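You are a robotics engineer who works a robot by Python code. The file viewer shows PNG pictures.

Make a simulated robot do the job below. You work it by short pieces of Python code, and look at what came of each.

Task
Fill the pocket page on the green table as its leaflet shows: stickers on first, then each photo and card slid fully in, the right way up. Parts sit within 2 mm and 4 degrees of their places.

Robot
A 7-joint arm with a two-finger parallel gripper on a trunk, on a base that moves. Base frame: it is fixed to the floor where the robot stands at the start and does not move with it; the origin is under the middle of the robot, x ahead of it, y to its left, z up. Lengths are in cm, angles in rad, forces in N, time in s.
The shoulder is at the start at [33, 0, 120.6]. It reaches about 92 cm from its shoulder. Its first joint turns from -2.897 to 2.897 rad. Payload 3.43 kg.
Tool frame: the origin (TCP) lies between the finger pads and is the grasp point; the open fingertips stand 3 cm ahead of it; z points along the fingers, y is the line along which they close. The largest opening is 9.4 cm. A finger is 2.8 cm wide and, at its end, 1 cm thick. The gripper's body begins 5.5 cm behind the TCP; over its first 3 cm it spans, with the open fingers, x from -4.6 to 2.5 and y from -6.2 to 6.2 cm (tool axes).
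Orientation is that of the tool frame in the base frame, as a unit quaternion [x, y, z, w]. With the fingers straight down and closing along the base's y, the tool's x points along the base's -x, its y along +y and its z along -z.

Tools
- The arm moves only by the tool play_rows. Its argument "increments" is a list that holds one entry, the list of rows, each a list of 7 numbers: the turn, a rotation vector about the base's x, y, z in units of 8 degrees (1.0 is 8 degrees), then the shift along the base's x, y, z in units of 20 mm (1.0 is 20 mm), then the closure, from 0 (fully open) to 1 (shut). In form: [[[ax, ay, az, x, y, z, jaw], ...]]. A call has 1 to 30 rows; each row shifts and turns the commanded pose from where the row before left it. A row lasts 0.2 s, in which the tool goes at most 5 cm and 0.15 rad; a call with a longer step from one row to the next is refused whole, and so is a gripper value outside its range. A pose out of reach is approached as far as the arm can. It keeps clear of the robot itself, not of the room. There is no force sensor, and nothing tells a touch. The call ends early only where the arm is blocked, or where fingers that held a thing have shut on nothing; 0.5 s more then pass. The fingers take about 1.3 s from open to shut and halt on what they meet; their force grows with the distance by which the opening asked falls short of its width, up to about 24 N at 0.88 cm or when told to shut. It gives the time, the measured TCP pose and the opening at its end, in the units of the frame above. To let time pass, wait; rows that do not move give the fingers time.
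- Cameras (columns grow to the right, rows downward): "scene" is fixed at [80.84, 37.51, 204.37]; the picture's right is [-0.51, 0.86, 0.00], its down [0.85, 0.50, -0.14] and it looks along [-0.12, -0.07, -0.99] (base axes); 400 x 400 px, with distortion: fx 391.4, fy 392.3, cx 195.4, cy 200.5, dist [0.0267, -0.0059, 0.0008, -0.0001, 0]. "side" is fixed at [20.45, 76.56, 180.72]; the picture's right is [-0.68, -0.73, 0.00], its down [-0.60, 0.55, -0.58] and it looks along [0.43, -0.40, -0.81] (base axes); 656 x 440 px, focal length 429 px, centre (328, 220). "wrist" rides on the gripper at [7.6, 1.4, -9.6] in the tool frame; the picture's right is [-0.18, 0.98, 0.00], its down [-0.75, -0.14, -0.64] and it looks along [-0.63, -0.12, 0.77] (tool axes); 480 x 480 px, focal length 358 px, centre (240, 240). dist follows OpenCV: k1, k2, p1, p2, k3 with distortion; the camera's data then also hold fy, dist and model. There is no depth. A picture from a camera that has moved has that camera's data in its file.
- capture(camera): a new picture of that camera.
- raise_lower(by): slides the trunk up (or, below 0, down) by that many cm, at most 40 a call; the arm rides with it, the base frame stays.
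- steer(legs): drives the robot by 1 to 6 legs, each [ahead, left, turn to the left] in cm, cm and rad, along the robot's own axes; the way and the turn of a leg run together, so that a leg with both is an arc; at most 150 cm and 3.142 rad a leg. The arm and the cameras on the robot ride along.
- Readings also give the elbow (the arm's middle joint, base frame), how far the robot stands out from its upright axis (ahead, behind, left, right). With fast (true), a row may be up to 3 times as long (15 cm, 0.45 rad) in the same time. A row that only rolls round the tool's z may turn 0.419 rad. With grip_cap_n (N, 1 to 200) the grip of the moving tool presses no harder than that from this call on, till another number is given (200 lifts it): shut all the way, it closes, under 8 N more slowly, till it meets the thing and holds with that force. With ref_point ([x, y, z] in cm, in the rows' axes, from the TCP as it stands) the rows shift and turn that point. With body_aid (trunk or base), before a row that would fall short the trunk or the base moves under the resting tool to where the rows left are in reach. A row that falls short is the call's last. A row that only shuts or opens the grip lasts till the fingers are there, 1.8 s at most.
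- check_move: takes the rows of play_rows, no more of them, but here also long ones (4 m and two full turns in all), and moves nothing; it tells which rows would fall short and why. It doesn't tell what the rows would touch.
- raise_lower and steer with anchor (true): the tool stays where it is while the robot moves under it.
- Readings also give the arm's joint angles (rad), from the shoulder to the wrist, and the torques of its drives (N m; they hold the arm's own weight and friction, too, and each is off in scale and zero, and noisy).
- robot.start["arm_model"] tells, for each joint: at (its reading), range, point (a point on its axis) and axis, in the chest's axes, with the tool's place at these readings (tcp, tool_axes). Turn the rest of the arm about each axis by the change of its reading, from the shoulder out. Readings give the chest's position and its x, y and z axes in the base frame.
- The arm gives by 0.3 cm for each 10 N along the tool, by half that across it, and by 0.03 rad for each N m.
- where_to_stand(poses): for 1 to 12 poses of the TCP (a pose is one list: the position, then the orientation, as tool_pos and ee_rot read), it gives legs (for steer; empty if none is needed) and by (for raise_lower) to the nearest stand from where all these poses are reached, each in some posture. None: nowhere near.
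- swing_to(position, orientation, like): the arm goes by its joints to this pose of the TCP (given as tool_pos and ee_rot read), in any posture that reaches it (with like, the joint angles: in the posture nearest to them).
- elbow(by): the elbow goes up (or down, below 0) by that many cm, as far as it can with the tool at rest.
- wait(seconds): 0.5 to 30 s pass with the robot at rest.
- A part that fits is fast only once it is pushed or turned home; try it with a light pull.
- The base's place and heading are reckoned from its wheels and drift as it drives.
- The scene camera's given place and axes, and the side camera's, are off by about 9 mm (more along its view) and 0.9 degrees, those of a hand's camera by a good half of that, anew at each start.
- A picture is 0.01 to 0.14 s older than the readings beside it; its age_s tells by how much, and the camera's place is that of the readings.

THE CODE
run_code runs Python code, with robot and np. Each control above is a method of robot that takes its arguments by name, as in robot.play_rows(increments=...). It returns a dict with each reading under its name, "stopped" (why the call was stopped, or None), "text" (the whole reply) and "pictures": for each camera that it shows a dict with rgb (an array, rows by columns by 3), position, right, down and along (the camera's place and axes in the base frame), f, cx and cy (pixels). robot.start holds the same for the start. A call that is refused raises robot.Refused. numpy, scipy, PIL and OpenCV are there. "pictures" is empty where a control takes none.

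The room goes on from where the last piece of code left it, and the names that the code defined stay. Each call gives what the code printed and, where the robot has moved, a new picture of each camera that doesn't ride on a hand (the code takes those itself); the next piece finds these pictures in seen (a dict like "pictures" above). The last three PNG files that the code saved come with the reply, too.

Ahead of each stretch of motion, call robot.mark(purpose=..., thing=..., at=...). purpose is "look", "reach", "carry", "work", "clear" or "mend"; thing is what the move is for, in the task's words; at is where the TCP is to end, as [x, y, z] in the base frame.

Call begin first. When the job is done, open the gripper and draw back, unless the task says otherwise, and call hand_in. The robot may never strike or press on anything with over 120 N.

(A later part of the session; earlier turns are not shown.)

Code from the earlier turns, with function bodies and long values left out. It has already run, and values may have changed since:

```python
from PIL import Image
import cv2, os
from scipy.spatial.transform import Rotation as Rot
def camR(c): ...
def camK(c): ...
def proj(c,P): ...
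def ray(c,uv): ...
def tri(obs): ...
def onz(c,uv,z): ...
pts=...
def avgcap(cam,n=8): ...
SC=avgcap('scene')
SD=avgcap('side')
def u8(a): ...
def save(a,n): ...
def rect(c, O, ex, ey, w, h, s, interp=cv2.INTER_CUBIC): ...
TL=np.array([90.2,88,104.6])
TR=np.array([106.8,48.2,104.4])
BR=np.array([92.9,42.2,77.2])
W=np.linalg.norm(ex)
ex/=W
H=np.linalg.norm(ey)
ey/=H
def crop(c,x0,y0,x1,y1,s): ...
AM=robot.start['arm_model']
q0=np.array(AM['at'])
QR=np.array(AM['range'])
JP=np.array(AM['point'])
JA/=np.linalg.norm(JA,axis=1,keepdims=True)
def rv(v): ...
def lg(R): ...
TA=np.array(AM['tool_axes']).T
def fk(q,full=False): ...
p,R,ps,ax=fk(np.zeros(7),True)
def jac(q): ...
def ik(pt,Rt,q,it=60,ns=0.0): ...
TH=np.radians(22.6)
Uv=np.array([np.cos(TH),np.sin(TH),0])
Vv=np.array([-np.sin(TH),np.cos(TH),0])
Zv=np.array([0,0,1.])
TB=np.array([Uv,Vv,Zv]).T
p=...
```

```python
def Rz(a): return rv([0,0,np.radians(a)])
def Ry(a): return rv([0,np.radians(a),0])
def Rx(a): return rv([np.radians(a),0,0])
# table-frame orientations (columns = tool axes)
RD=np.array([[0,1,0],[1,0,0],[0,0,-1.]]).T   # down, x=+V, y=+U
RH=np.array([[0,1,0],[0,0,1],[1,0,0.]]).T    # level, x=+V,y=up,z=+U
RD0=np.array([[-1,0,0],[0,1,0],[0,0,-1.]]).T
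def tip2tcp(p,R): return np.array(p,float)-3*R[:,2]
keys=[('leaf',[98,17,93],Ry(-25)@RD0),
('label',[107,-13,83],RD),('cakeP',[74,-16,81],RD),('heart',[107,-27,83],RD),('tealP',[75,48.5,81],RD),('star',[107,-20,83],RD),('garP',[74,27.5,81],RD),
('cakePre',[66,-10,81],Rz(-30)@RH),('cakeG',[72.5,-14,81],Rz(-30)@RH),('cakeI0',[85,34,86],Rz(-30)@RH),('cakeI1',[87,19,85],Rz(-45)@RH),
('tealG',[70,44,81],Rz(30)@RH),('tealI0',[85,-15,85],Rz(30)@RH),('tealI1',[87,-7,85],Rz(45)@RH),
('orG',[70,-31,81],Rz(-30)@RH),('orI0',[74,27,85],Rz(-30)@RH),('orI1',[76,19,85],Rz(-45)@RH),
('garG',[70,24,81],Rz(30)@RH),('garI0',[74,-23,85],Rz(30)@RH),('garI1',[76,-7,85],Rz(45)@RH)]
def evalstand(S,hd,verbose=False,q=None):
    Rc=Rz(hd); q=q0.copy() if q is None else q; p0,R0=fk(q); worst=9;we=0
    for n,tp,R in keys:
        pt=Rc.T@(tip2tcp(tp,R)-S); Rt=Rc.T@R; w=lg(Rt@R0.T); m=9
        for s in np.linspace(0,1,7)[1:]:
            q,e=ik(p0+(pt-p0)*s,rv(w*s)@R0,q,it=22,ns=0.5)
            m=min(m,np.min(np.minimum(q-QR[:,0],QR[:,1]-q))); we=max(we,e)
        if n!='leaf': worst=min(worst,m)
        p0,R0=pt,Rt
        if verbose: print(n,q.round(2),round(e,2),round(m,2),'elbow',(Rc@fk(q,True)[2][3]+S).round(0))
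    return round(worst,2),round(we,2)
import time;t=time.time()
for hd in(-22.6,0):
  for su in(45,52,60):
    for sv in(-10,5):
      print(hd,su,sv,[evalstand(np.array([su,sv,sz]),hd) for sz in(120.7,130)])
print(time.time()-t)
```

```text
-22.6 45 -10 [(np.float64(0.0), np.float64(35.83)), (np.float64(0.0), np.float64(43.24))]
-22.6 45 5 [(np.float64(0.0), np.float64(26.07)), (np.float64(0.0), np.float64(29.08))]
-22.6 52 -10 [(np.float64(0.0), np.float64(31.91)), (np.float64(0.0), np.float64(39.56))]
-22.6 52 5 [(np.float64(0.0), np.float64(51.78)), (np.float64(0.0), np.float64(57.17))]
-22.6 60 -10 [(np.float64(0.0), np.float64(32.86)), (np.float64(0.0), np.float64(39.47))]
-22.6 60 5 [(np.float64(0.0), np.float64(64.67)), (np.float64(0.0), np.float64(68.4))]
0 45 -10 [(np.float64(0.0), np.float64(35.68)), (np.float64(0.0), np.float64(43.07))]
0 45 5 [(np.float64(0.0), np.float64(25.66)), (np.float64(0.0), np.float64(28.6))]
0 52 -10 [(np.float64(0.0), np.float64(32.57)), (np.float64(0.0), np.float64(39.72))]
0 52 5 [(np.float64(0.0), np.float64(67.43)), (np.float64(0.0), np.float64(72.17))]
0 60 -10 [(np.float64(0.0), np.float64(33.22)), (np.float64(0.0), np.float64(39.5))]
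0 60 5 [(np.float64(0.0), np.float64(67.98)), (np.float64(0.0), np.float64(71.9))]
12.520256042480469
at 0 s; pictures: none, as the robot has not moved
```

```python
np.set_printoptions(suppress=True,linewidth=200,legacy='1.25')
evalstand(np.array([45,5,120.7]),0,True)
rng=np.random.default_rng(0)
def allik(pt,Rt,n=25):
    out=[]
    for i in range(n):
        q=rng.uniform(QR[:,0],QR[:,1])*0.8
        q,e=ik(pt,Rt,q,it=70,ns=0.6)
        if e<0.05 and not any(np.abs(q-o).max()<0.7 for o in out): out.append(q)
    return out
def marg(q): return np.min(np.minimum(q-QR[:,0],QR[:,1]-q))
S=np.array([45,5,120.7])
for n,tp,R in keys:
    if n in('label','cakeP','tealP','cakeG','cakeI0','tealG','garI0'):
        print(n)
        for q in sorted(allik(tip2tcp(tp,R)-S,R),key=lambda q:-marg(q)): print('   ',q.round(2),round(marg(q),2),(fk(q,True)[2][3]+S).round(0))
```

```text
leaf [-1.19  1.39  1.54  1.79 -1.15 -1.28 -0.62] 0.0 0.34 elbow [ 62.  37. 114.]
label [-0.15  1.31  1.45  0.72 -1.31 -1.45  1.01] 0.0 0.56 elbow [ 81.   7. 111.]
cakeP [-0.41  1.34  1.86  1.99 -1.23 -1.41 -0.07] 0.0 0.55 elbow [ 79.  16. 111.]
heart [ 0.27  1.25  0.75  0.33 -0.7  -1.49  1.07] 1.23 0.3 elbow [ 79.  -7. 112.]
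tealP [-1.71  1.32  1.7   1.36 -1.35 -1.39  1.89] 0.0 0.41 elbow [ 44.  41. 111.]
star [ 0.06  1.32  1.38  0.5  -1.29 -1.43  1.02] 0.0 0.46 elbow [ 81.  -1. 112.]
garP [-1.67  1.37  1.88  1.96 -1.26 -1.37  1.22] 0.0 0.54 elbow [ 45.  41. 112.]
cakePre [-2.53  1.05  2.57  2.28 -0.14  0.33  1.63] 24.76 0.0 elbow [21. 24. 99.]
cakeG [-2.46  0.84  2.57  2.2  -0.4   0.23  1.88] 25.66 0.0 elbow [26. 23. 94.]
cakeI0 [-1.94  1.09  1.87  1.54  0.22  0.82  0.38] 0.0 0.0 elbow [ 37.  37. 103.]
cakeI1 [-1.92  0.9   1.86  1.78  0.62  0.8   0.13] 0.0 0.7 elbow [38. 33. 97.]
tealG [-2.63  0.91  2.22  1.71 -0.77  0.39  1.59] 0.0 0.23 elbow [22. 21. 96.]
tealI0 [-0.83 -0.49  1.25  1.55 -0.99  1.01  2.94] 0.0 0.0 elbow [ 36. -10.  87.]
tealI1 [-1.28 -0.97  0.89  1.67 -0.14  0.72  2.37] 0.0 0.18 elbow [ 39. -24.  98.]
orG [ 0.03 -0.63  0.55  1.98  0.28  0.14  1.61] 0.0 0.21 elbow [26.  4. 89.]
orI0 [ 0.46 -0.66 -1.22  1.98  1.01  1.12 -0.13] 0.0 0.06 elbow [27. 18. 91.]
orI1 [ 0.54 -0.58 -1.19  2.01  1.08  1.27 -0.18] 0.0 0.56 elbow [30. 18. 89.]
garG [-0.77 -0.8  -0.09  2.34  1.4   0.31  0.11] 0.0 0.23 elbow [ 28. -12.  92.]
garI0 [-0.83 -0.98  0.94  1.56 -0.3   0.99  2.5 ] 0.0 0.09 elbow [ 27. -19.  98.]
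garI1 [-0.91 -1.    0.74  1.8  -0.37  0.85  2.45] 0.0 0.16 elbow [ 29. -20.  98.]
label
    [ 0.72  1.37 -1.64  0.71 -1.65  1.37 -1.56] 0.63 [ 75. -16. 113.]
    [-0.15  1.3   1.42  0.72 -1.28 -1.46  1.01] 0.55 [ 81.   7. 111.]
    [ 0.77  1.29 -1.56  1.19  1.31 -1.48  2.  ] 0.53 [ 73. -17. 111.]
    [-0.21  1.35  1.66  1.19  1.74  1.41 -2.58] 0.42 [ 81.   9. 112.]
cakeP
    [ 1.63  1.42 -1.93  1.99 -1.86  1.31 -1.14] 0.58 [ 46. -32. 114.]
    [-0.41  1.34  1.87  1.99 -1.23 -1.41 -0.07] 0.58 [ 79.  16. 111.]
    [ 1.73  1.26 -1.98  2.36  1.06 -1.52  2.28] 0.2 [ 43. -30. 108.]
    [-0.36  1.55  2.14  2.37  2.02  1.2   2.61] 0.2 [ 81.  15. 118.]
    [ 2.62 -0.94 -1.55  2.02 -0.98 -1.81  0.14] 0.19 [73. 17. 99.]
    [-1.32 -0.93  1.31  2.35  0.93 -1.85  2.1 ] 0.16 [ 41. -24.  98.]
tealP
    [-1.74  1.39  1.86  1.78  1.81  1.33 -1.66] 0.67 [ 42.  41. 113.]
    [-0.23  1.37 -1.77  1.36 -1.73  1.34  0.05] 0.67 [ 79.  17. 113.]
    [-1.72  1.31  1.69  1.36 -1.34 -1.4   1.89] 0.6 [ 43.  41. 111.]
    [-0.2   1.42 -1.89  1.78  1.35 -1.3  -2.68] 0.33 [ 80.  16. 114.]
    [ 1.38 -1.04 -1.62  1.76  2.09  1.7  -1.52] 0.12 [ 43.  37. 102.]
    [ 1.42 -1.05 -1.81  1.39 -1.01 -1.68  2.  ] 0.11 [ 44.  38. 103.]
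cakeG
    [ 0.66 -0.73 -0.15  2.11 -0.11  0.19  1.58] 0.42 [28. 19. 91.]
    [-0.16 -0.81  0.35  1.95 -2.12 -0.5  -2.26] 0.35 [21. -0. 93.]
    [ 0.34 -0.78  0.12  2.33  1.5   0.1   0.16] 0.24 [23. 12. 92.]
cakeI0
    [-2.    0.98  1.76  1.59  0.47  0.84  0.2 ] 0.8 [36. 34. 99.]
    [-1.8   0.27  0.83  1.7   1.4   1.46 -0.31] 0.55 [45. 18. 86.]
    [ 1.04 -0.63 -1.66  1.67  1.01  1.07 -0.15] 0.52 [37. 26. 91.]
tealG
    [-0.8  -0.32 -0.41  2.06  1.7   0.66 -0.32] 0.5 [38.  0. 84.]
    [ 0.26 -0.76 -0.79  2.06  1.76 -0.13 -0.7 ] 0.4 [23. 14. 92.]
    [-0.23 -0.42 -0.65  1.7  -2.32 -0.42 -2.61] 0.39 [32.  4. 86.]
    [ 0.31 -0.77 -1.01  1.87  0.05  0.18  0.89] 0.38 [23. 16. 93.]
    [-2.53  0.99  2.3   1.68 -1.03  0.53  1.77] 0.27 [22. 24. 98.]
    [ 0.21  0.61 -2.36  1.67 -1.13 -1.56 -2.81] 0.19 [64.  4. 89.]
    [-2.36  1.16  2.47  2.06  1.41 -0.77 -0.68] 0.1 [ 23.  30. 103.]
    [ 2.6   0.37  2.57  2.06  1.66  0.55 -0.34] 0.0 [35.  1. 85.]
garI0
    [-0.58 -0.47  1.56  1.81  2.02 -1.39  0.21] 0.62 [33. -7. 88.]
    [ 2.22  1.13 -2.34  1.62 -0.01  0.94  2.28] 0.22 [ 28. -23. 103.]
    [-0.83 -0.98  0.94  1.55 -0.31  1.    2.51] 0.17 [ 27. -19.  98.]
    [ 1.6   0.07 -0.24  1.83  1.69 -1.86  0.34] 0.15 [46. -1. 84.]
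    [-2.54 -0.1  -2.32  1.83  1.63 -1.95  0.35] 0.05 [48. -1. 84.]
at 0 s; pictures: none, as the robot has not moved
```

```python
keysAll=keys
keys=keysAll[:7]
print(evalstand(np.array([47.1,-5.8,120.7]),-22.6,True))
keys=keysAll[6:]
for su in(10,20):
  for sv in(-15,-5,5):
    print(su,sv,[evalstand(np.array([su,sv,sz]),-22.6,q=np.array([-1.9,1.37,1.88,1.96,-1.26,-1.37,1.22])) for sz in(100,110,120.7)])
```

```text
leaf [-1.78  1.35  1.51  1.7  -1.23 -1.25 -0.31] 0.0 0.27 elbow [ 57.  29. 113.]
label [-0.85  1.31  1.55  1.01 -1.34 -1.45  1.01] 0.0 0.56 elbow [ 81.   7. 111.]
cakeP [-1.15  1.36  1.95  2.21 -1.17 -1.4   0.04] 0.0 0.36 elbow [ 76.  16. 112.]
heart [-0.53  1.31  1.49  0.8  -1.32 -1.45  0.9 ] 0.0 0.53 elbow [ 83.  -5. 111.]
tealP [-2.04  1.3   1.59  0.93 -1.37 -1.4   2.26] 0.0 0.56 elbow [ 48.  30. 111.]
star [-0.7   1.31  1.53  0.93 -1.34 -1.45  0.94] 0.0 0.56 elbow [ 82.   2. 111.]
garP [-2.19  1.4   1.86  1.75 -1.34 -1.32  1.57] 0.0 0.56 elbow [ 42.  30. 113.]
(0.36, 0.0)
10 -15 [(0.0, 161.57), (0.0, 43.77), (0.0, 143.79)]
10 -5 [(0.0, 181.84), (0.0, 191.49), (0.0, 182.82)]
10 5 [(0.12, 0.0), (0.25, 0.67), (0.24, 5.01)]
20 -15 [(0.0, 19.87), (0.0, 18.17), (0.0, 156.29)]
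20 -5 [(0.14, 0.0), (0.0, 0.07), (0.0, 146.89)]
20 5 [(0.14, 0.0), (0.01, 0.0), (0.22, 0.0)]
at 0 s; pictures: none, as the robot has not moved
```

```python
import pickle
ST={'last':robot.start}
def pose(r=None):
    r=r or ST['last']; return np.array(r['tool_pos'])@TB, TB.T@Rot.from_quat(r['ee_rot']).as_matrix()
p,R=pose(); w0=robot.start['pictures']['wrist']
CP0=R.T@(w0['position']@TB-p); CR0=camR(w0)@TB@R   # rows: right, down, along in tool axes
print(CP0,CR0,robot.start['tool_pos'],robot.start['ee_rot'])
CAL={'p':CP0.copy(),'R':CR0.copy(),'f':357.8}
def wcam(p,R,rgb=None,cal=None):
    cal=cal or CAL
    M=cal['R']@R.T
    return dict(position=p+R@cal['p'],right=M[0],down=M[1],along=M[2],f=cal['f'],cx=240.,cy=240.,rgb=rgb)
def toT(c):
    d=dict(c)
    for k in('position','right','down','along'): d[k]=np.array(c[k])@TB
    return d
PT={k:tri([(SC,np.array(p)/4),(SD,np.array(q)/4+[30,80])])[0]@TB for k,(p,q) in pts.items()}
lex=ex@TB; ley=ey@TB
def lp(a,b): return PT['leafTL']+a*lex+b*ley
polys=[[PT[k+s] for s in('FR','FL','NL','NR')] for k in('pg','cake','gar','teal')]+[[lp(a,b),lp(c,b),lp(c,d),lp(a,d)] for a,b,c,d in[(0,0,43,31),(12.5,19,25.2,29.7),(29,20,39.7,29.7)]]+[[[113,-10.3,83],[113,-30,83],[106.5,-30,83],[106.5,-10.3,83]]]
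def preview(p,R):
    c=wcam(p,R); im=(w0['rgb']*0.6).astype(np.uint8).copy()
    for P in polys:
        P=np.array(P,float)
        if ((P-c['position'])@c['along']).min()>1: cv2.polylines(im,[proj(c,P).astype(np.int32)],True,(255,255,0),1)
    return im
def fromcam(cp,R): return np.array(cp,float)-R@CAL['p']
R1=Rz(10)@Ry(8)@RD0; p1=fromcam([72,3,118],R1)
R2=Rz(12)@Ry(-38)@RD0; p2=fromcam([80,19,108],R2)
R3=Ry(-36)@Rx(7)@Rz(10.5)@RD0; p3=fromcam([88.5,13,94],R3)
ims=[]
for p,R in((p1,R1),(p2,R2),(p3,R3)):
    ims.append(preview(p,R)); tip=p+3*R[:,2]
    nl=np.cross(lex,ley); print(p.round(1),tip.round(1),'dist to leaflet',[round((tip+R@[a,b,0]-PT['leafTL'])@nl,1) for a in(-1.4,1.4) for b in(-5.7,5.7)])
save(np.hstack(ims),'a.png')
```

```text
[ 7.53248494  1.23493752 -9.74      ] [[-0.18151644  0.98338787  0.00029404]
 [-0.75357925 -0.13890562 -0.64251346]
 [-0.6317991  -0.11684834  0.76627434]] [61.29, -23.31, 116.92] [0.001, 1.0, 0.0, 0.0]
[ 78.2   2.8 107.3] [ 77.8   2.8 104.3] dist to leaflet [-32.1, -33.8, -34.7, -36.4]
[ 91.9  20.3 105. ] [ 93.7  20.7 102.6] dist to leaflet [-17.9, -20.0, -19.0, -21.0]
[100.3  14.3  90.7] [102.1  14.7  88.3] dist to leaflet [-3.6, -5.7, -4.7, -6.8]
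at 0 s; pictures: a.png
```

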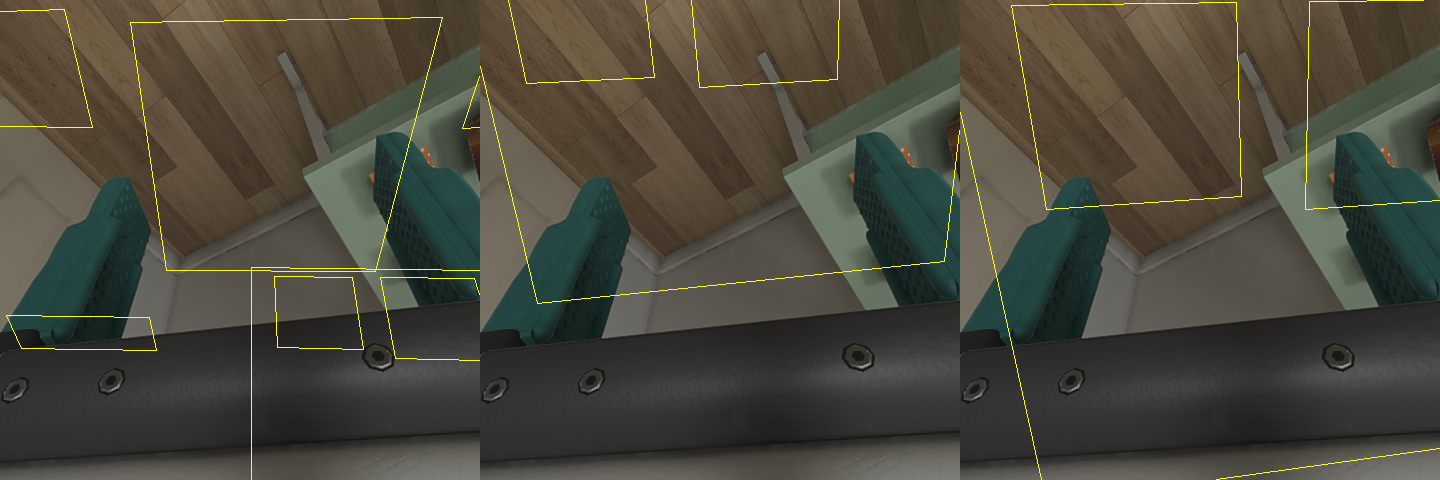

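```python
from scipy.interpolate import PchipInterpolator
LOG=[];SH={}
def note(r):
    ST['last']=r; LOG.append(({k:v for k,v in r.items() if k!='pictures'},ST.get('cmd')))
    p,R=pose(r); s='t %.1f tip %s w %.2f stop %s'%(r['time'],(p+3*R[:,2]).round(2),r['gripper_width'],r['stopped'])
    if ST.get('cmd'): s+=' err %s rot %s'%((p-ST['cmd'][0]).round(2),np.degrees(lg(R@ST['cmd'][1].T)).round(2))
    print(s); print('   q',r['joint angles'],'tq',r['joint torques'],'chest',r['chest position'])
    return r
def jw(w): return float(np.clip(1-w/9.4,0,1))
def plan(wps,v=3.5,wv=0.12,nmin=2,start=None,ease=True):
    # wps: list of (tcp,R,width) in the table frame; one smooth path through them
    A=[start or ST['cmd']]+[(np.array(p,float),R,w) for p,R,w in wps]
    d=[max(np.linalg.norm(b[0]-a[0])/v,np.linalg.norm(lg(b[1]@a[1].T))/wv,1e-3) for a,b in zip(A,A[1:])]
    s=np.r_[0,np.cumsum(d)]; R0=A[0][1]
    X=np.array([np.r_[a[0],lg(a[1]@R0.T),a[2]] for a in A]); F=PchipInterpolator(s,X)
    n=max(nmin,int(np.ceil(s[-1]*(1.25 if ease else 1))))
    while True:
        t=np.linspace(0,1,n+1); u=(0.5*t+0.5*(3*t*t-2*t**3)) if ease else t
        Y=F(u*s[-1]); rows=[]
        for a,b in zip(Y,Y[1:]):
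            rows.append(list(np.degrees(TB@lg(rv(b[3:6])@rv(a[3:6]).T))/8)+list(TB@(b[:3]-a[:3])/2)+[jw(b[6])])
        M=np.array(rows)
        if np.linalg.norm(M[:,:3],axis=1).max()*np.radians(8)<0.148 and np.linalg.norm(M[:,3:6],axis=1).max()*2<4.9: break
        n+=1
    return [[float(x) for x in r] for r in rows],A[-1]
def chk(wps,**k):
    rows,e=plan(wps,**k); n=len(rows)
    if n>30:
        rr=[]
        for i in range(0,n,2):
            a=rows[i]; b=rows[i+1] if i+1<n else [0]*6+[a[6]]
            w=np.degrees(lg(rv(np.radians(8)*np.array(b[:3]))@rv(np.radians(8)*np.array(a[:3]))))/8
            rr.append([float(x) for x in w]+[a[j]+b[j] for j in(3,4,5)]+[b[6]])
        rows=rr
    r=robot.check_move(increments=[rows]); print(n,'rows:',r['text']); return r
def go(wps,cap=None,**k):
    rows,e=plan(wps,**k); kw={} if cap is None else {'grip_cap_n':cap}
    for i in range(0,len(rows),30):
        r=robot.play_rows(increments=[rows[i:i+30]],**kw)
        if r['stopped']: 
            print('STOPPED',r['text']); ST['cmd']=pose(r)+(e[2],); note(r); raise RuntimeError('stopped')
    ST['cmd']=e; return note(r)
def mark(purpose,thing,p): robot.mark(purpose=purpose,thing=thing,at=[float(x) for x in TB@np.array(p)])
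def snap(name,n=6):
    c=avgcap('wrist',n); p,R=pose()
    SH[name]=dict(rgb=c['rgb'],p=p,R=R,given=toT(c),cmd=ST['cmd'],r={k:v for k,v in ST['last'].items() if k!='pictures'})
    g=SH[name]['given']; print('   cam in tool',(R.T@(g['position']-p)).round(2),np.degrees(lg((camR(g)@R).T@CR0)).round(2))
    return SH[name]
def big(s,k=3,flip=False):
    a=cv2.resize(s['rgb'],None,fx=k,fy=k,interpolation=cv2.INTER_CUBIC); return a[::-1,::-1] if flip else a
robot.mark(purpose='reach',thing='stickers',at=[79.3,-23.3,116.9])
r=note(robot.steer(legs=[[18,0,0]])); print(r['text'])
ST['cmd']=pose()+(9.4,)
snap('s0')
chk([(p1,R1,9.4)])
```

```text
t 2.0 tip [ 64.24 -51.99 113.88] w 9.39 stop None
   q [-0.225, 1.583, 1.089, 1.95, -1.775, -2.011, -1.772] tq [0.01, 17.97, -6.97, -0.1, -1.09, 0.08, 0.13] chest [50.86, -0.05, 120.59]
time: 2.0
tool_pos: [79.29, -23.31, 116.88]
ee_rot: [0.001, 1.0, 0.0, -0.001]
gripper_width: 9.39
joint angles: [-0.225, 1.583, 1.089, 1.95, -1.775, -2.011, -1.772]
joint torques: [0.01, 17.97, -6.97, -0.1, -1.09, 0.08, 0.13]
elbow: [87.86, 5.41, 122.91]
trunk travel left (down, up): [-40.1, 20.9]
robot x, y, heading: [18.24, -0.16, -0.004]
stands out: [76.9, 44.9, 29.0, 29.5]
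chest position: [50.86, -0.05, 120.59]
chest axes: [[1.0, 0.0, -0.0005], [0.0, 1.0, 0.0], [0.0005, 0.0, 1.0]]
   cam in tool [ 7.67  1.31 -9.67] [-0.09 -0.01 -0.02]
21 rows: would fall short: row 8, 9, 10, 11, 12, 13, 14, 15, 16, 17, 18, 19, 20, 21 (row 8: the arm would meet the robot's body; short by 0.7 cm and 0.0 rad; another posture of the arm reaches the last pose; with body_aid the robot looks for a place from which the rows are in reach)
at 2 s; pictures: scene, side
```

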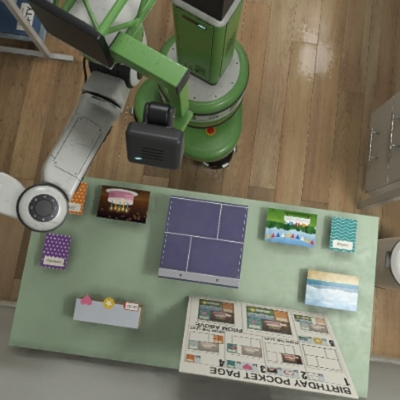

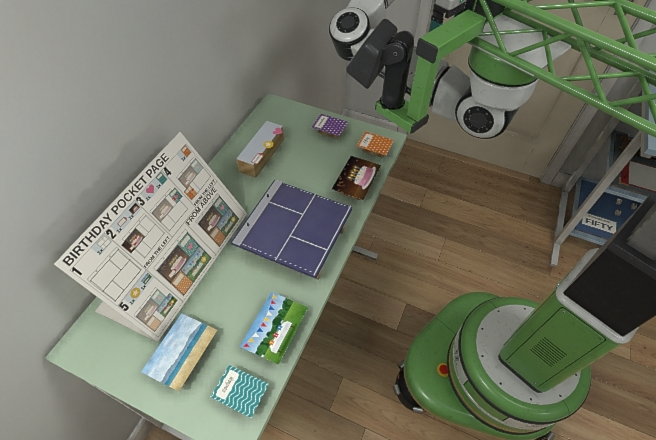

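```python
SD2=dict(SD); SD2['position']=SD['position']-[18,0,0]
print(tri([(SD,(490,184)),(SD2,(413,133))]), tri([(SD,(447,157)),(SD2,(374,111))]))
p0,R0,_=ST['cmd']
R3=Ry(-35)@Rx(7)@Rz(10.5)@RD0; p3=fromcam([87.5,14,94],R3)
R2=Rz(12)@Ry(-30)@RD0; p2=fromcam([80,17,106],R2)
for dz in(0,5,10):
    chk([(p1-[0,0,dz],R1,9.4)])
chk([(p1+[0,-25,-10],R1,9.4),(p1-[0,0,10],R1,9.4),(p2,R2,9.4),(p3,R3,9.4)])
def bp(p,R): return [float(x) for x in np.r_[TB@p,Rot.from_matrix(TB@R).as_quat()]]
print(robot.where_to_stand(poses=[bp(tip2tcp(tp,R),R) for n,tp,R in keysAll[:7]])['text'])
print(robot.where_to_stand(poses=[bp(tip2tcp(tp,R),R) for n,tp,R in keysAll[8:]])['text'])
```

```text
(array([ 37.45843136,  21.37847841, 122.0701269 ]), [array([-0.11,  0.14]), array([ 0.09, -0.13])]) (array([ 46.00231905,  23.58921927, 123.76533075]), [array([-0.74,  1.08]), array([ 0.62, -1.02])])
21 rows: would fall short: row 8, 9, 10, 11, 12, 13, 14, 15, 16, 17, 18, 19, 20, 21 (row 8: the arm would meet the robot's body; short by 0.7 cm and 0.0 rad; another posture of the arm reaches the last pose; with body_aid the robot looks for a place from which the rows are in reach)
21 rows: every row is in reach
22 rows: every row is in reach
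35 rows: every row is in reach
legs: [[7.5, 22.5, 0.0]]
by: 0.0
legs: [[0.0, 22.5, 0.0]]
by: 0.0
at 2 s; pictures: scene, side
```

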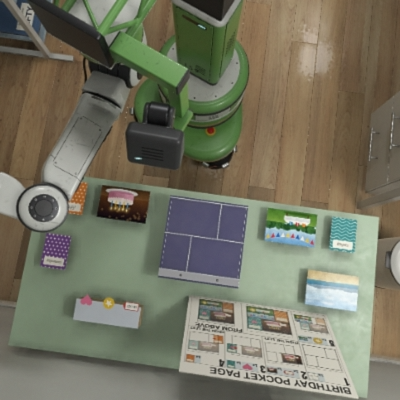

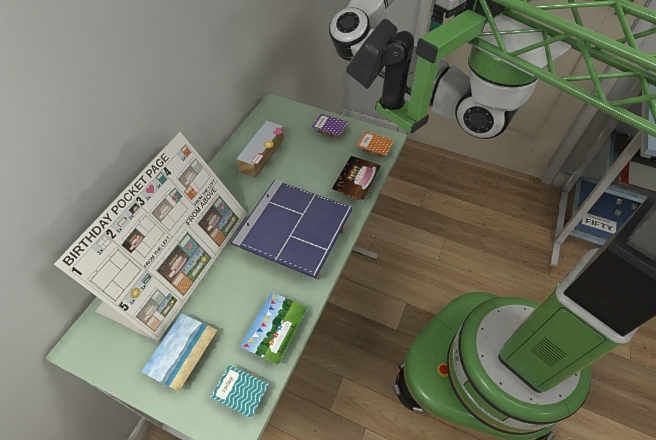

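```python
def chkl(wps,start=None):
    A=[start or ST['cmd']]+list(wps); rows=[]
    for a,b in zip(A,A[1:]):
        rows.append([float(x) for x in list(np.degrees(TB@lg(b[1]@a[1].T))/8)+list(TB@(np.array(b[0])-a[0])/2)+[jw(b[2])]])
    r=robot.check_move(increments=[rows]); print(r['text']); return r
def T(tp,R,w=9.4): return (tip2tcp(tp,R),R,w)
p1b=p1-[0,0,8]
base=[(p1b,R1,9.4),(p2,R2,9.4),(p3,R3,9.4)]
chkl(base+[T([107,-13,92],RD),T([107,-13,83],RD),T([107,-13,90],RD),T([74,-16,90],RD),T([74,-16,81],RD),T([107,-27,88],RD),T([107,-27,83],RD),T([90,5,92],RD),T([75,48.5,88],RD),T([75,48.5,81],RD)])
chkl(base+[T([107,-20,88],RD),T([107,-20,83],RD),T([90,5,92],RD),T([74,27.5,88],RD),T([74,27.5,81],RD)])
save(np.hstack([preview(p1b,R1),preview(p1b+[2,2,0],Ry(4)@R1),preview(p2,R2),preview(p3,R3)]),'a.png')
```

```text
would fall short: row 12, 13 (row 12: joint 4 at its end (1 is at the shoulder); short by 5.3 cm and 0.0 rad; no clear posture reaches the last pose from here; it does with the base 0.0 cm ahead and 10.0 to the left; with body_aid the robot looks for a place from which the rows are in reach)
every row is in reach
at 2 s; pictures: scene, side, a.png
```

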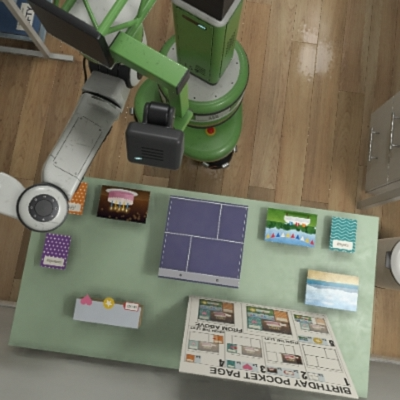

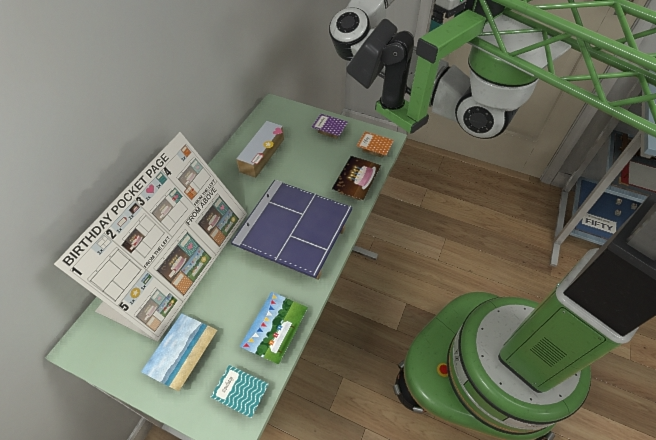

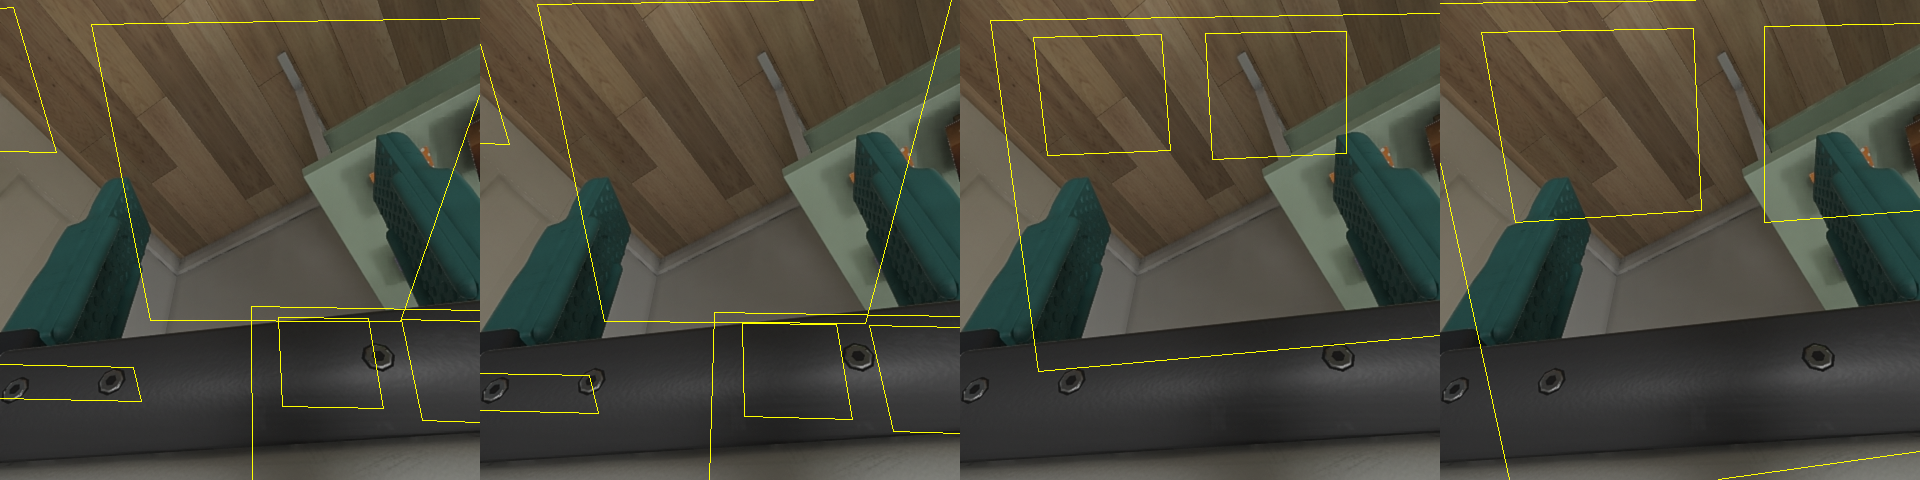

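```python
robot.mark(purpose='reach',thing='stickers',at=[74.3,-9.3,116.9])
r=note(robot.steer(legs=[[-5,14,0]])); print(r['robot x, y, heading'])
ST['cmd']=pose()+(9.4,)
p1b=p1+[0,3,-6]
base=[(p1b,R1,9.4),(p2,R2,9.4),(p3,R3,9.4)]
chkl(base+[T([107,-13,92],RD),T([107,-13,83],RD),T([107,-13,90],RD),T([74,-16,90],RD),T([74,-16,81],RD),T([107,-27,88],RD),T([107,-27,83],RD),T([90,5,90],RD),T([75,48.5,88],RD),T([75,48.5,81],RD)])
for dz in(0,2,4):
    chk([(p1b+[-2,-22,1-dz],R1,9.4),(p1b-[0,0,dz],R1,9.4)])
```

```text
t 3.7 tip [ 64.9  -37.02 114.03] w 9.39 stop None err [ 0.65 14.97  0.15] rot [-0.04 -0.11  0.11]
   q [-0.225, 1.583, 1.089, 1.95, -1.773, -2.009, -1.772] tq [0.01, 18.61, -6.93, -0.51, -1.09, 0.07, 0.08] chest [45.84, 13.98, 120.59]
[12.67, 13.75, 0.007]
every row is in reach
18 rows: every row is in reach
19 rows: every row is in reach
19 rows: every row is in reach
at 4 s; pictures: scene, side
```

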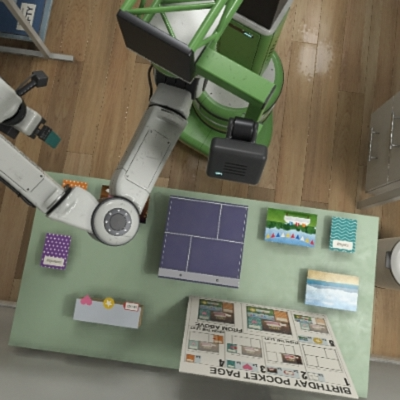

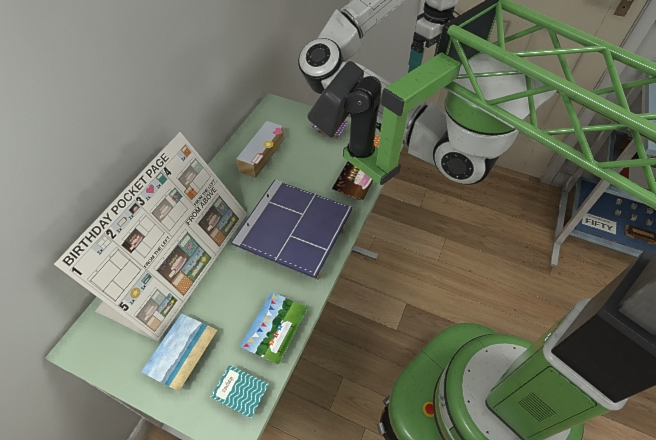

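```python
snap('s1')
mark('look','leaflet',p3)
go([(np.array([72,-19,104.]),R1,9.4)]); snap('s2')
go([(p1b,R1,9.4)]); snap('s3')
save(big(SH['s1'],2,True),'a.png');save(big(SH['s2'],2,True),'b.png');save(big(SH['s3'],3,True),'c.png')
```

```text
cam in tool [ 7.67  1.26 -9.48] [-0.01  0.14  0.05]
t 6.1 tip [ 71.61 -19.24 100.93] w 9.39 stop None err [ 0.03 -0.17 -0.1 ] rot [0.09 0.23 0.01]
   q [-0.997, 1.447, 1.412, 2.269, -1.716, -1.735, -1.857] tq [0.32, 16.08, -7.04, 0.96, -1.33, 0.06, 0.11] chest [45.9, 13.79, 120.61]
   cam in tool [ 7.83  1.35 -9.66] [ 0.16 -0.08  0.15]
t 8.5 tip [77.76  5.64 98.14] w 9.39 stop None err [-0.06 -0.13 -0.2 ] rot [-0.06  0.01 -0.12]
   q [-1.758, 1.555, 1.55, 2.121, -1.681, -1.681, -0.937] tq [-0.58, 17.16, -7.58, 1.18, -1.3, -0.01, 0.07] chest [45.86, 13.9, 120.49]
   cam in tool [ 7.62  1.23 -9.63] [-0.    0.07  0.18]
at 8 s; pictures: scene, side, a.png, b.png, c.png
```

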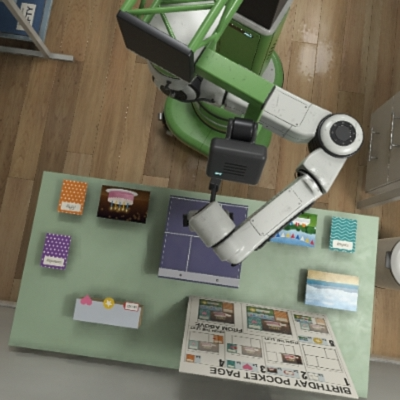

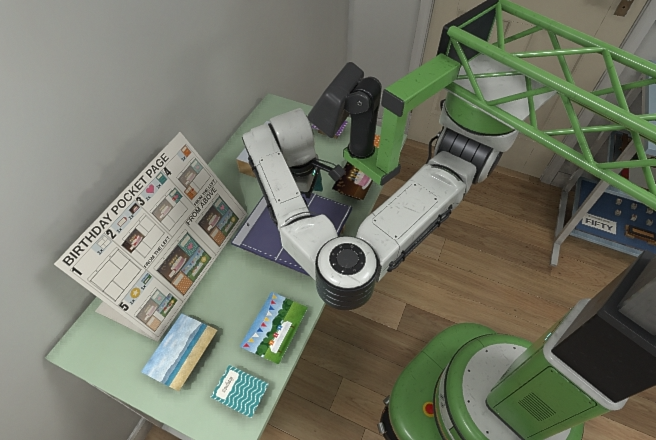

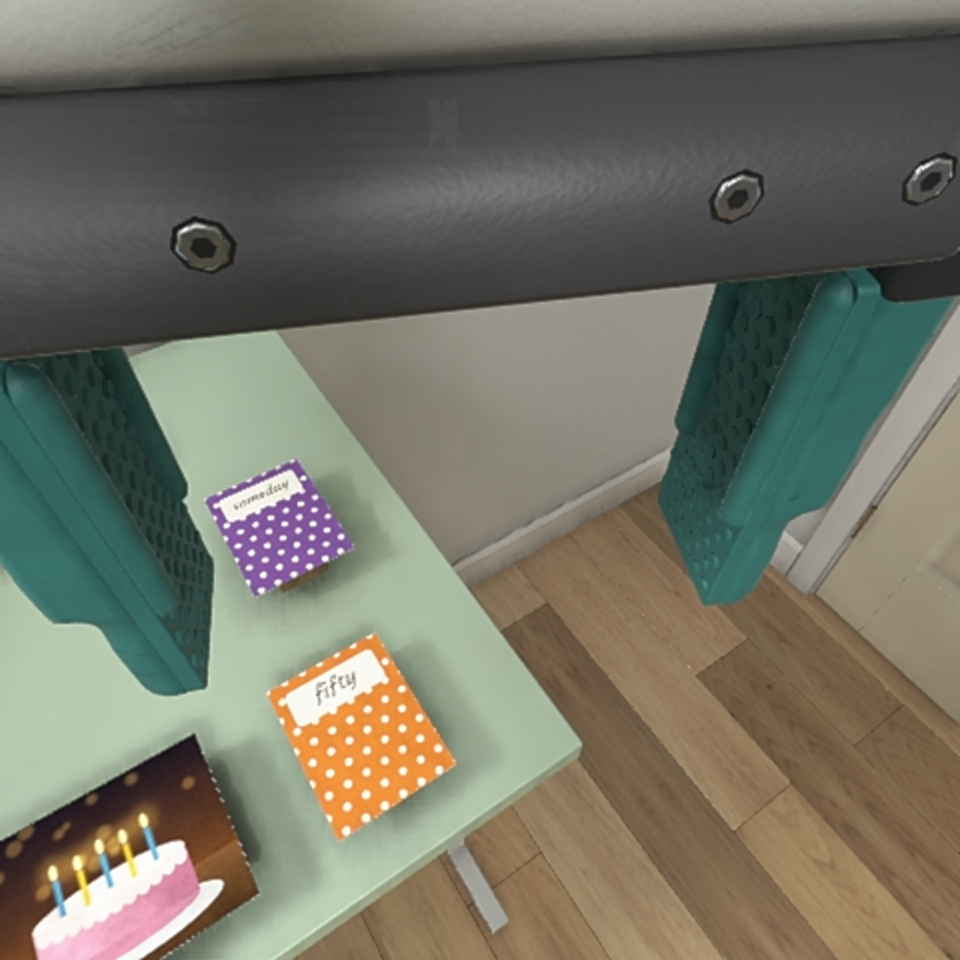

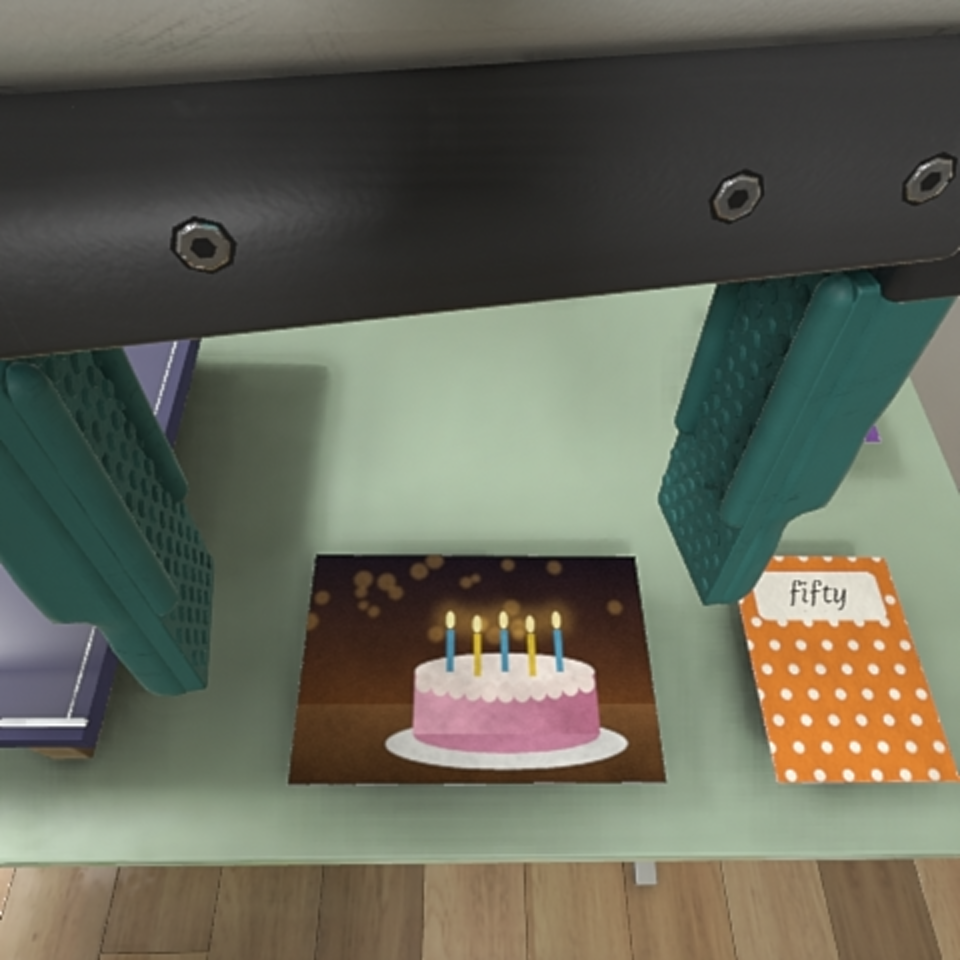

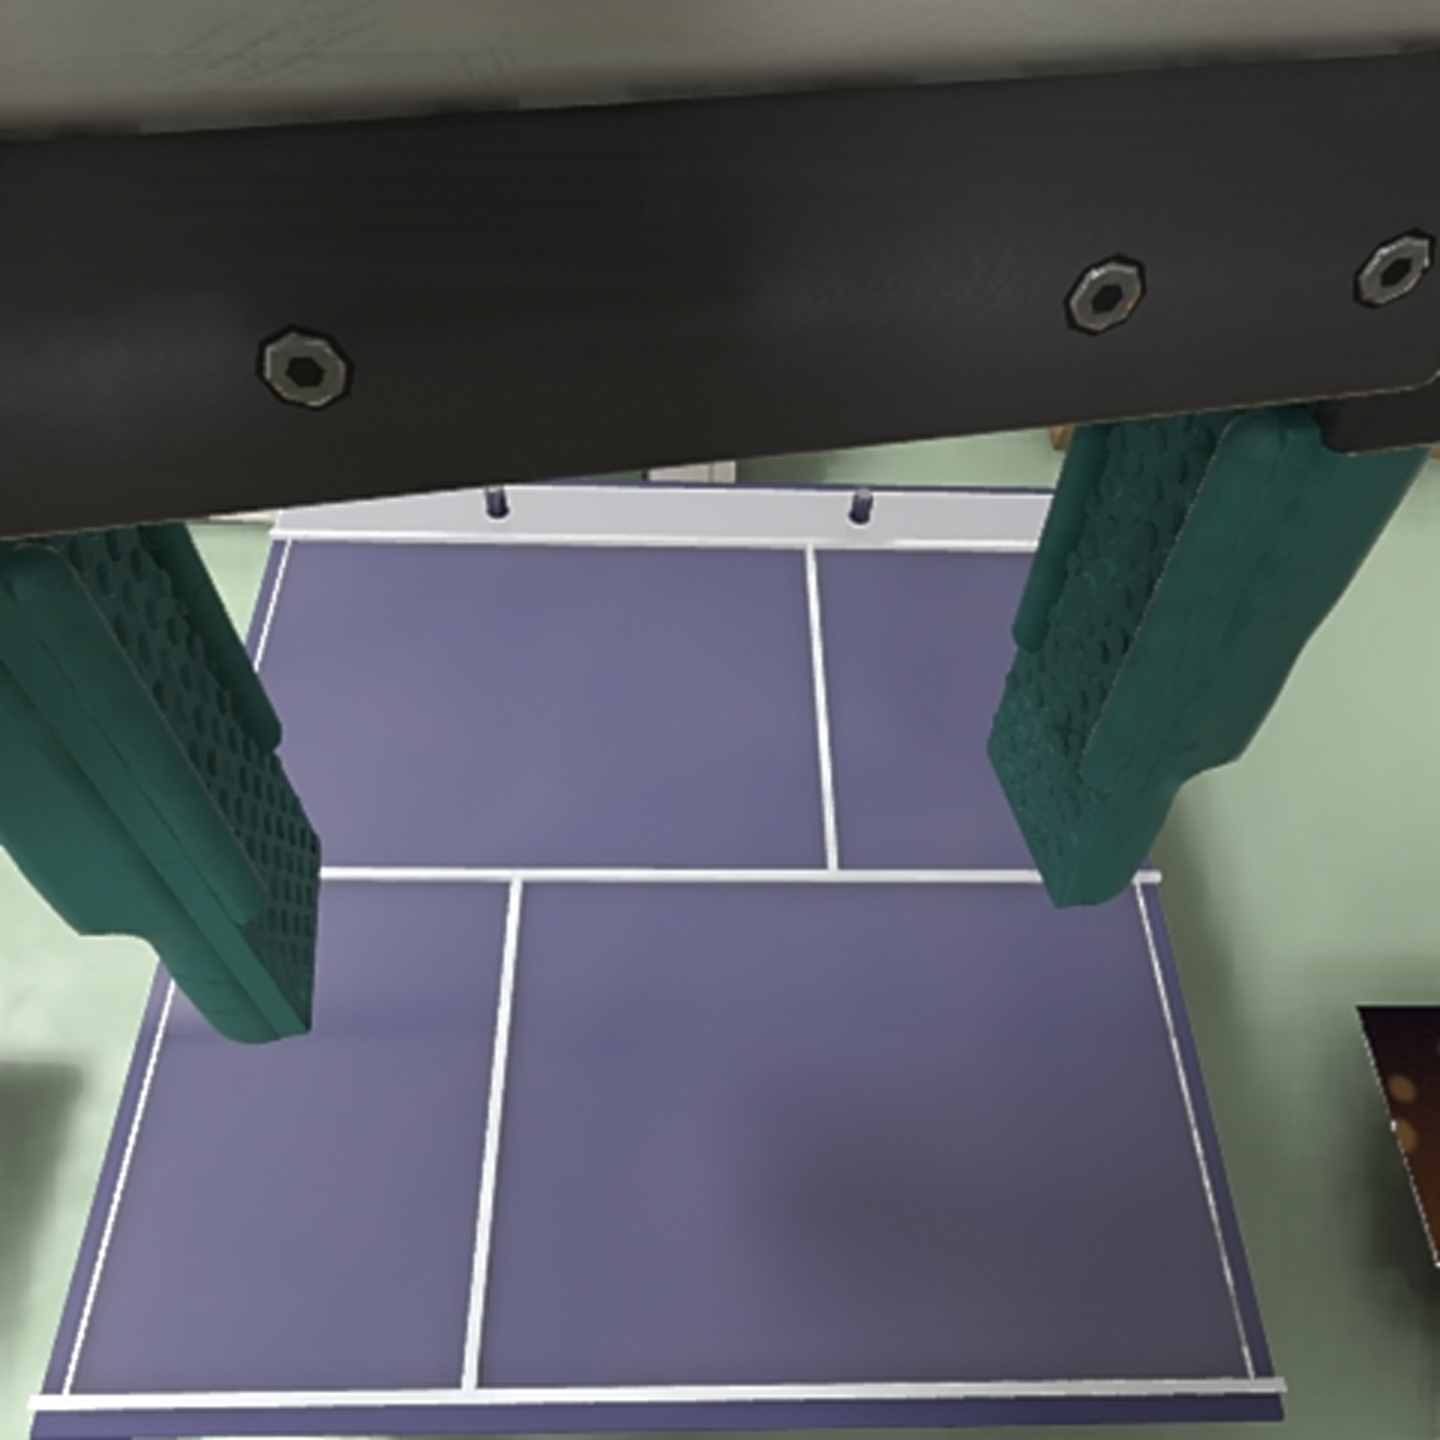

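```python
go([(p2-[0,0,2],R2,9.4)]); snap('s4')
R3=Ry(-35)@Rx(7)@Rz(10.5)@RD0; p3=fromcam([87.5,14,94],R3)
save(big(SH['s4'],3,True),'a.png')
c=wcam(*SH['s4']['cmd'][:2]); print((480-proj(c,[PT['leafTR'],PT['leafBR'],lp(29,20),lp(39.7,29.7)]))*3)
```

```text
t 10.2 tip [92.83 18.22 96.63] w 9.39 stop None err [-0.04 -0.24 -0.1 ] rot [-0.28  0.17 -0.23]
   q [-1.937, 1.428, 1.503, 1.983, -1.157, -1.271, -0.663] tq [-0.32, 18.34, -8.76, 2.21, -0.67, 0.52, 0.07] chest [45.92, 13.93, 120.52]
   cam in tool [ 7.61  1.28 -9.7 ] [-0.05  0.19  0.1 ]
[[1209.64549133  260.11348008]
 [1360.03785492 1327.38260993]
 [ 805.39082141  931.32232842]
 [1224.88875791 1274.73764283]]
at 10 s; pictures: scene, side, a.png
```

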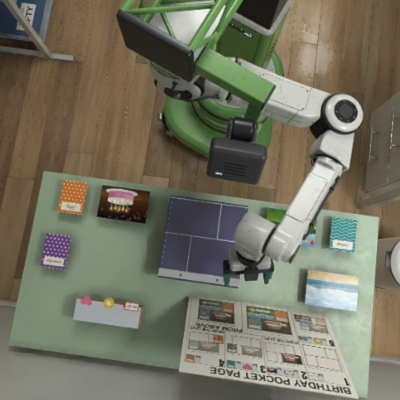

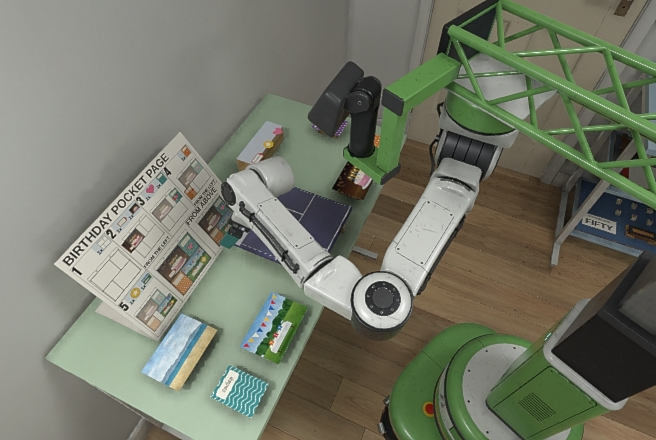

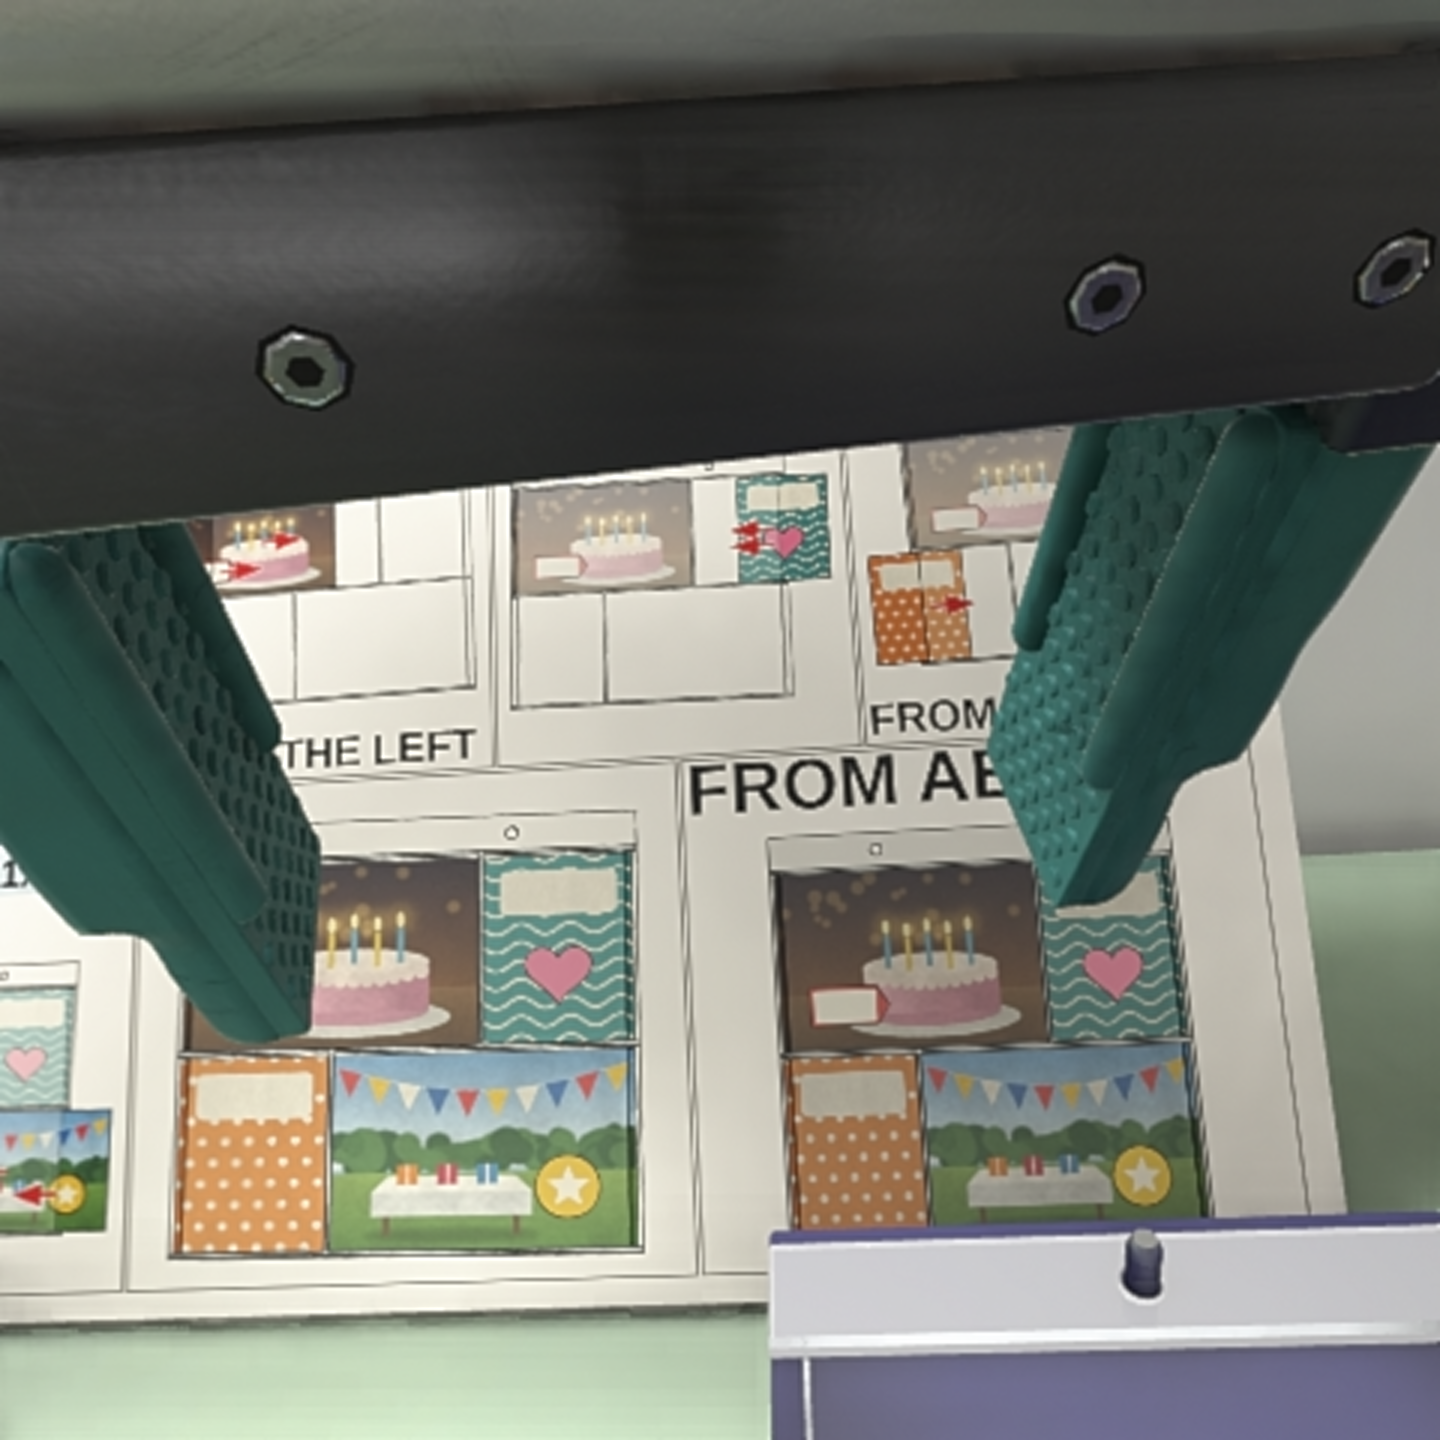

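```python
R3=Ry(-24)@Rx(7)@Rz(10.5)@RD0; p3=fromcam([90,12,97],R3)
tip=p3+3*R3[:,2]; print(tip,[round((tip+R3@[a,b,0]-PT['leafTL'])@nl,1) for a in(-1.4,1.4) for b in(-5.7,5.7)],[round((p3+R3@[-4.6,b,-5.5]-PT['leafTL'])@nl,1) for b in(-6.2,6.2)])
print(proj(wcam(p3,R3),[lp(29,20),lp(39.7,20),lp(39.7,29.7),lp(29,29.7)]))
mark('look','leaflet',p3)
go([(p3,R3,9.4)]); snap('s5'); save(big(SH['s5'],3,True),'a.png')
```

```text
[102.1069801   13.70986252  88.56979223] [-3.4, -5.7, -5.0, -7.3] [-8.2, -10.7]
[[299.6421845  210.48273522]
 [106.89811983 223.53284567]
 [ 88.46562489  39.94882574]
 [287.55537859  35.53949142]]
t 12.3 tip [102.09  13.54  88.56] w 9.39 stop None err [-0.01 -0.16 -0.01] rot [-0.15  0.13  0.07]
   q [-1.597, 1.344, 1.578, 1.66, -1.042, -1.271, -0.71] tq [-0.37, 20.54, -8.69, 2.6, -0.89, 0.51, 0.24] chest [45.92, 13.93, 120.56]
   cam in tool [ 7.66  1.33 -9.6 ] [0.02 0.07 0.13]
at 12 s; pictures: scene, side, a.png
```

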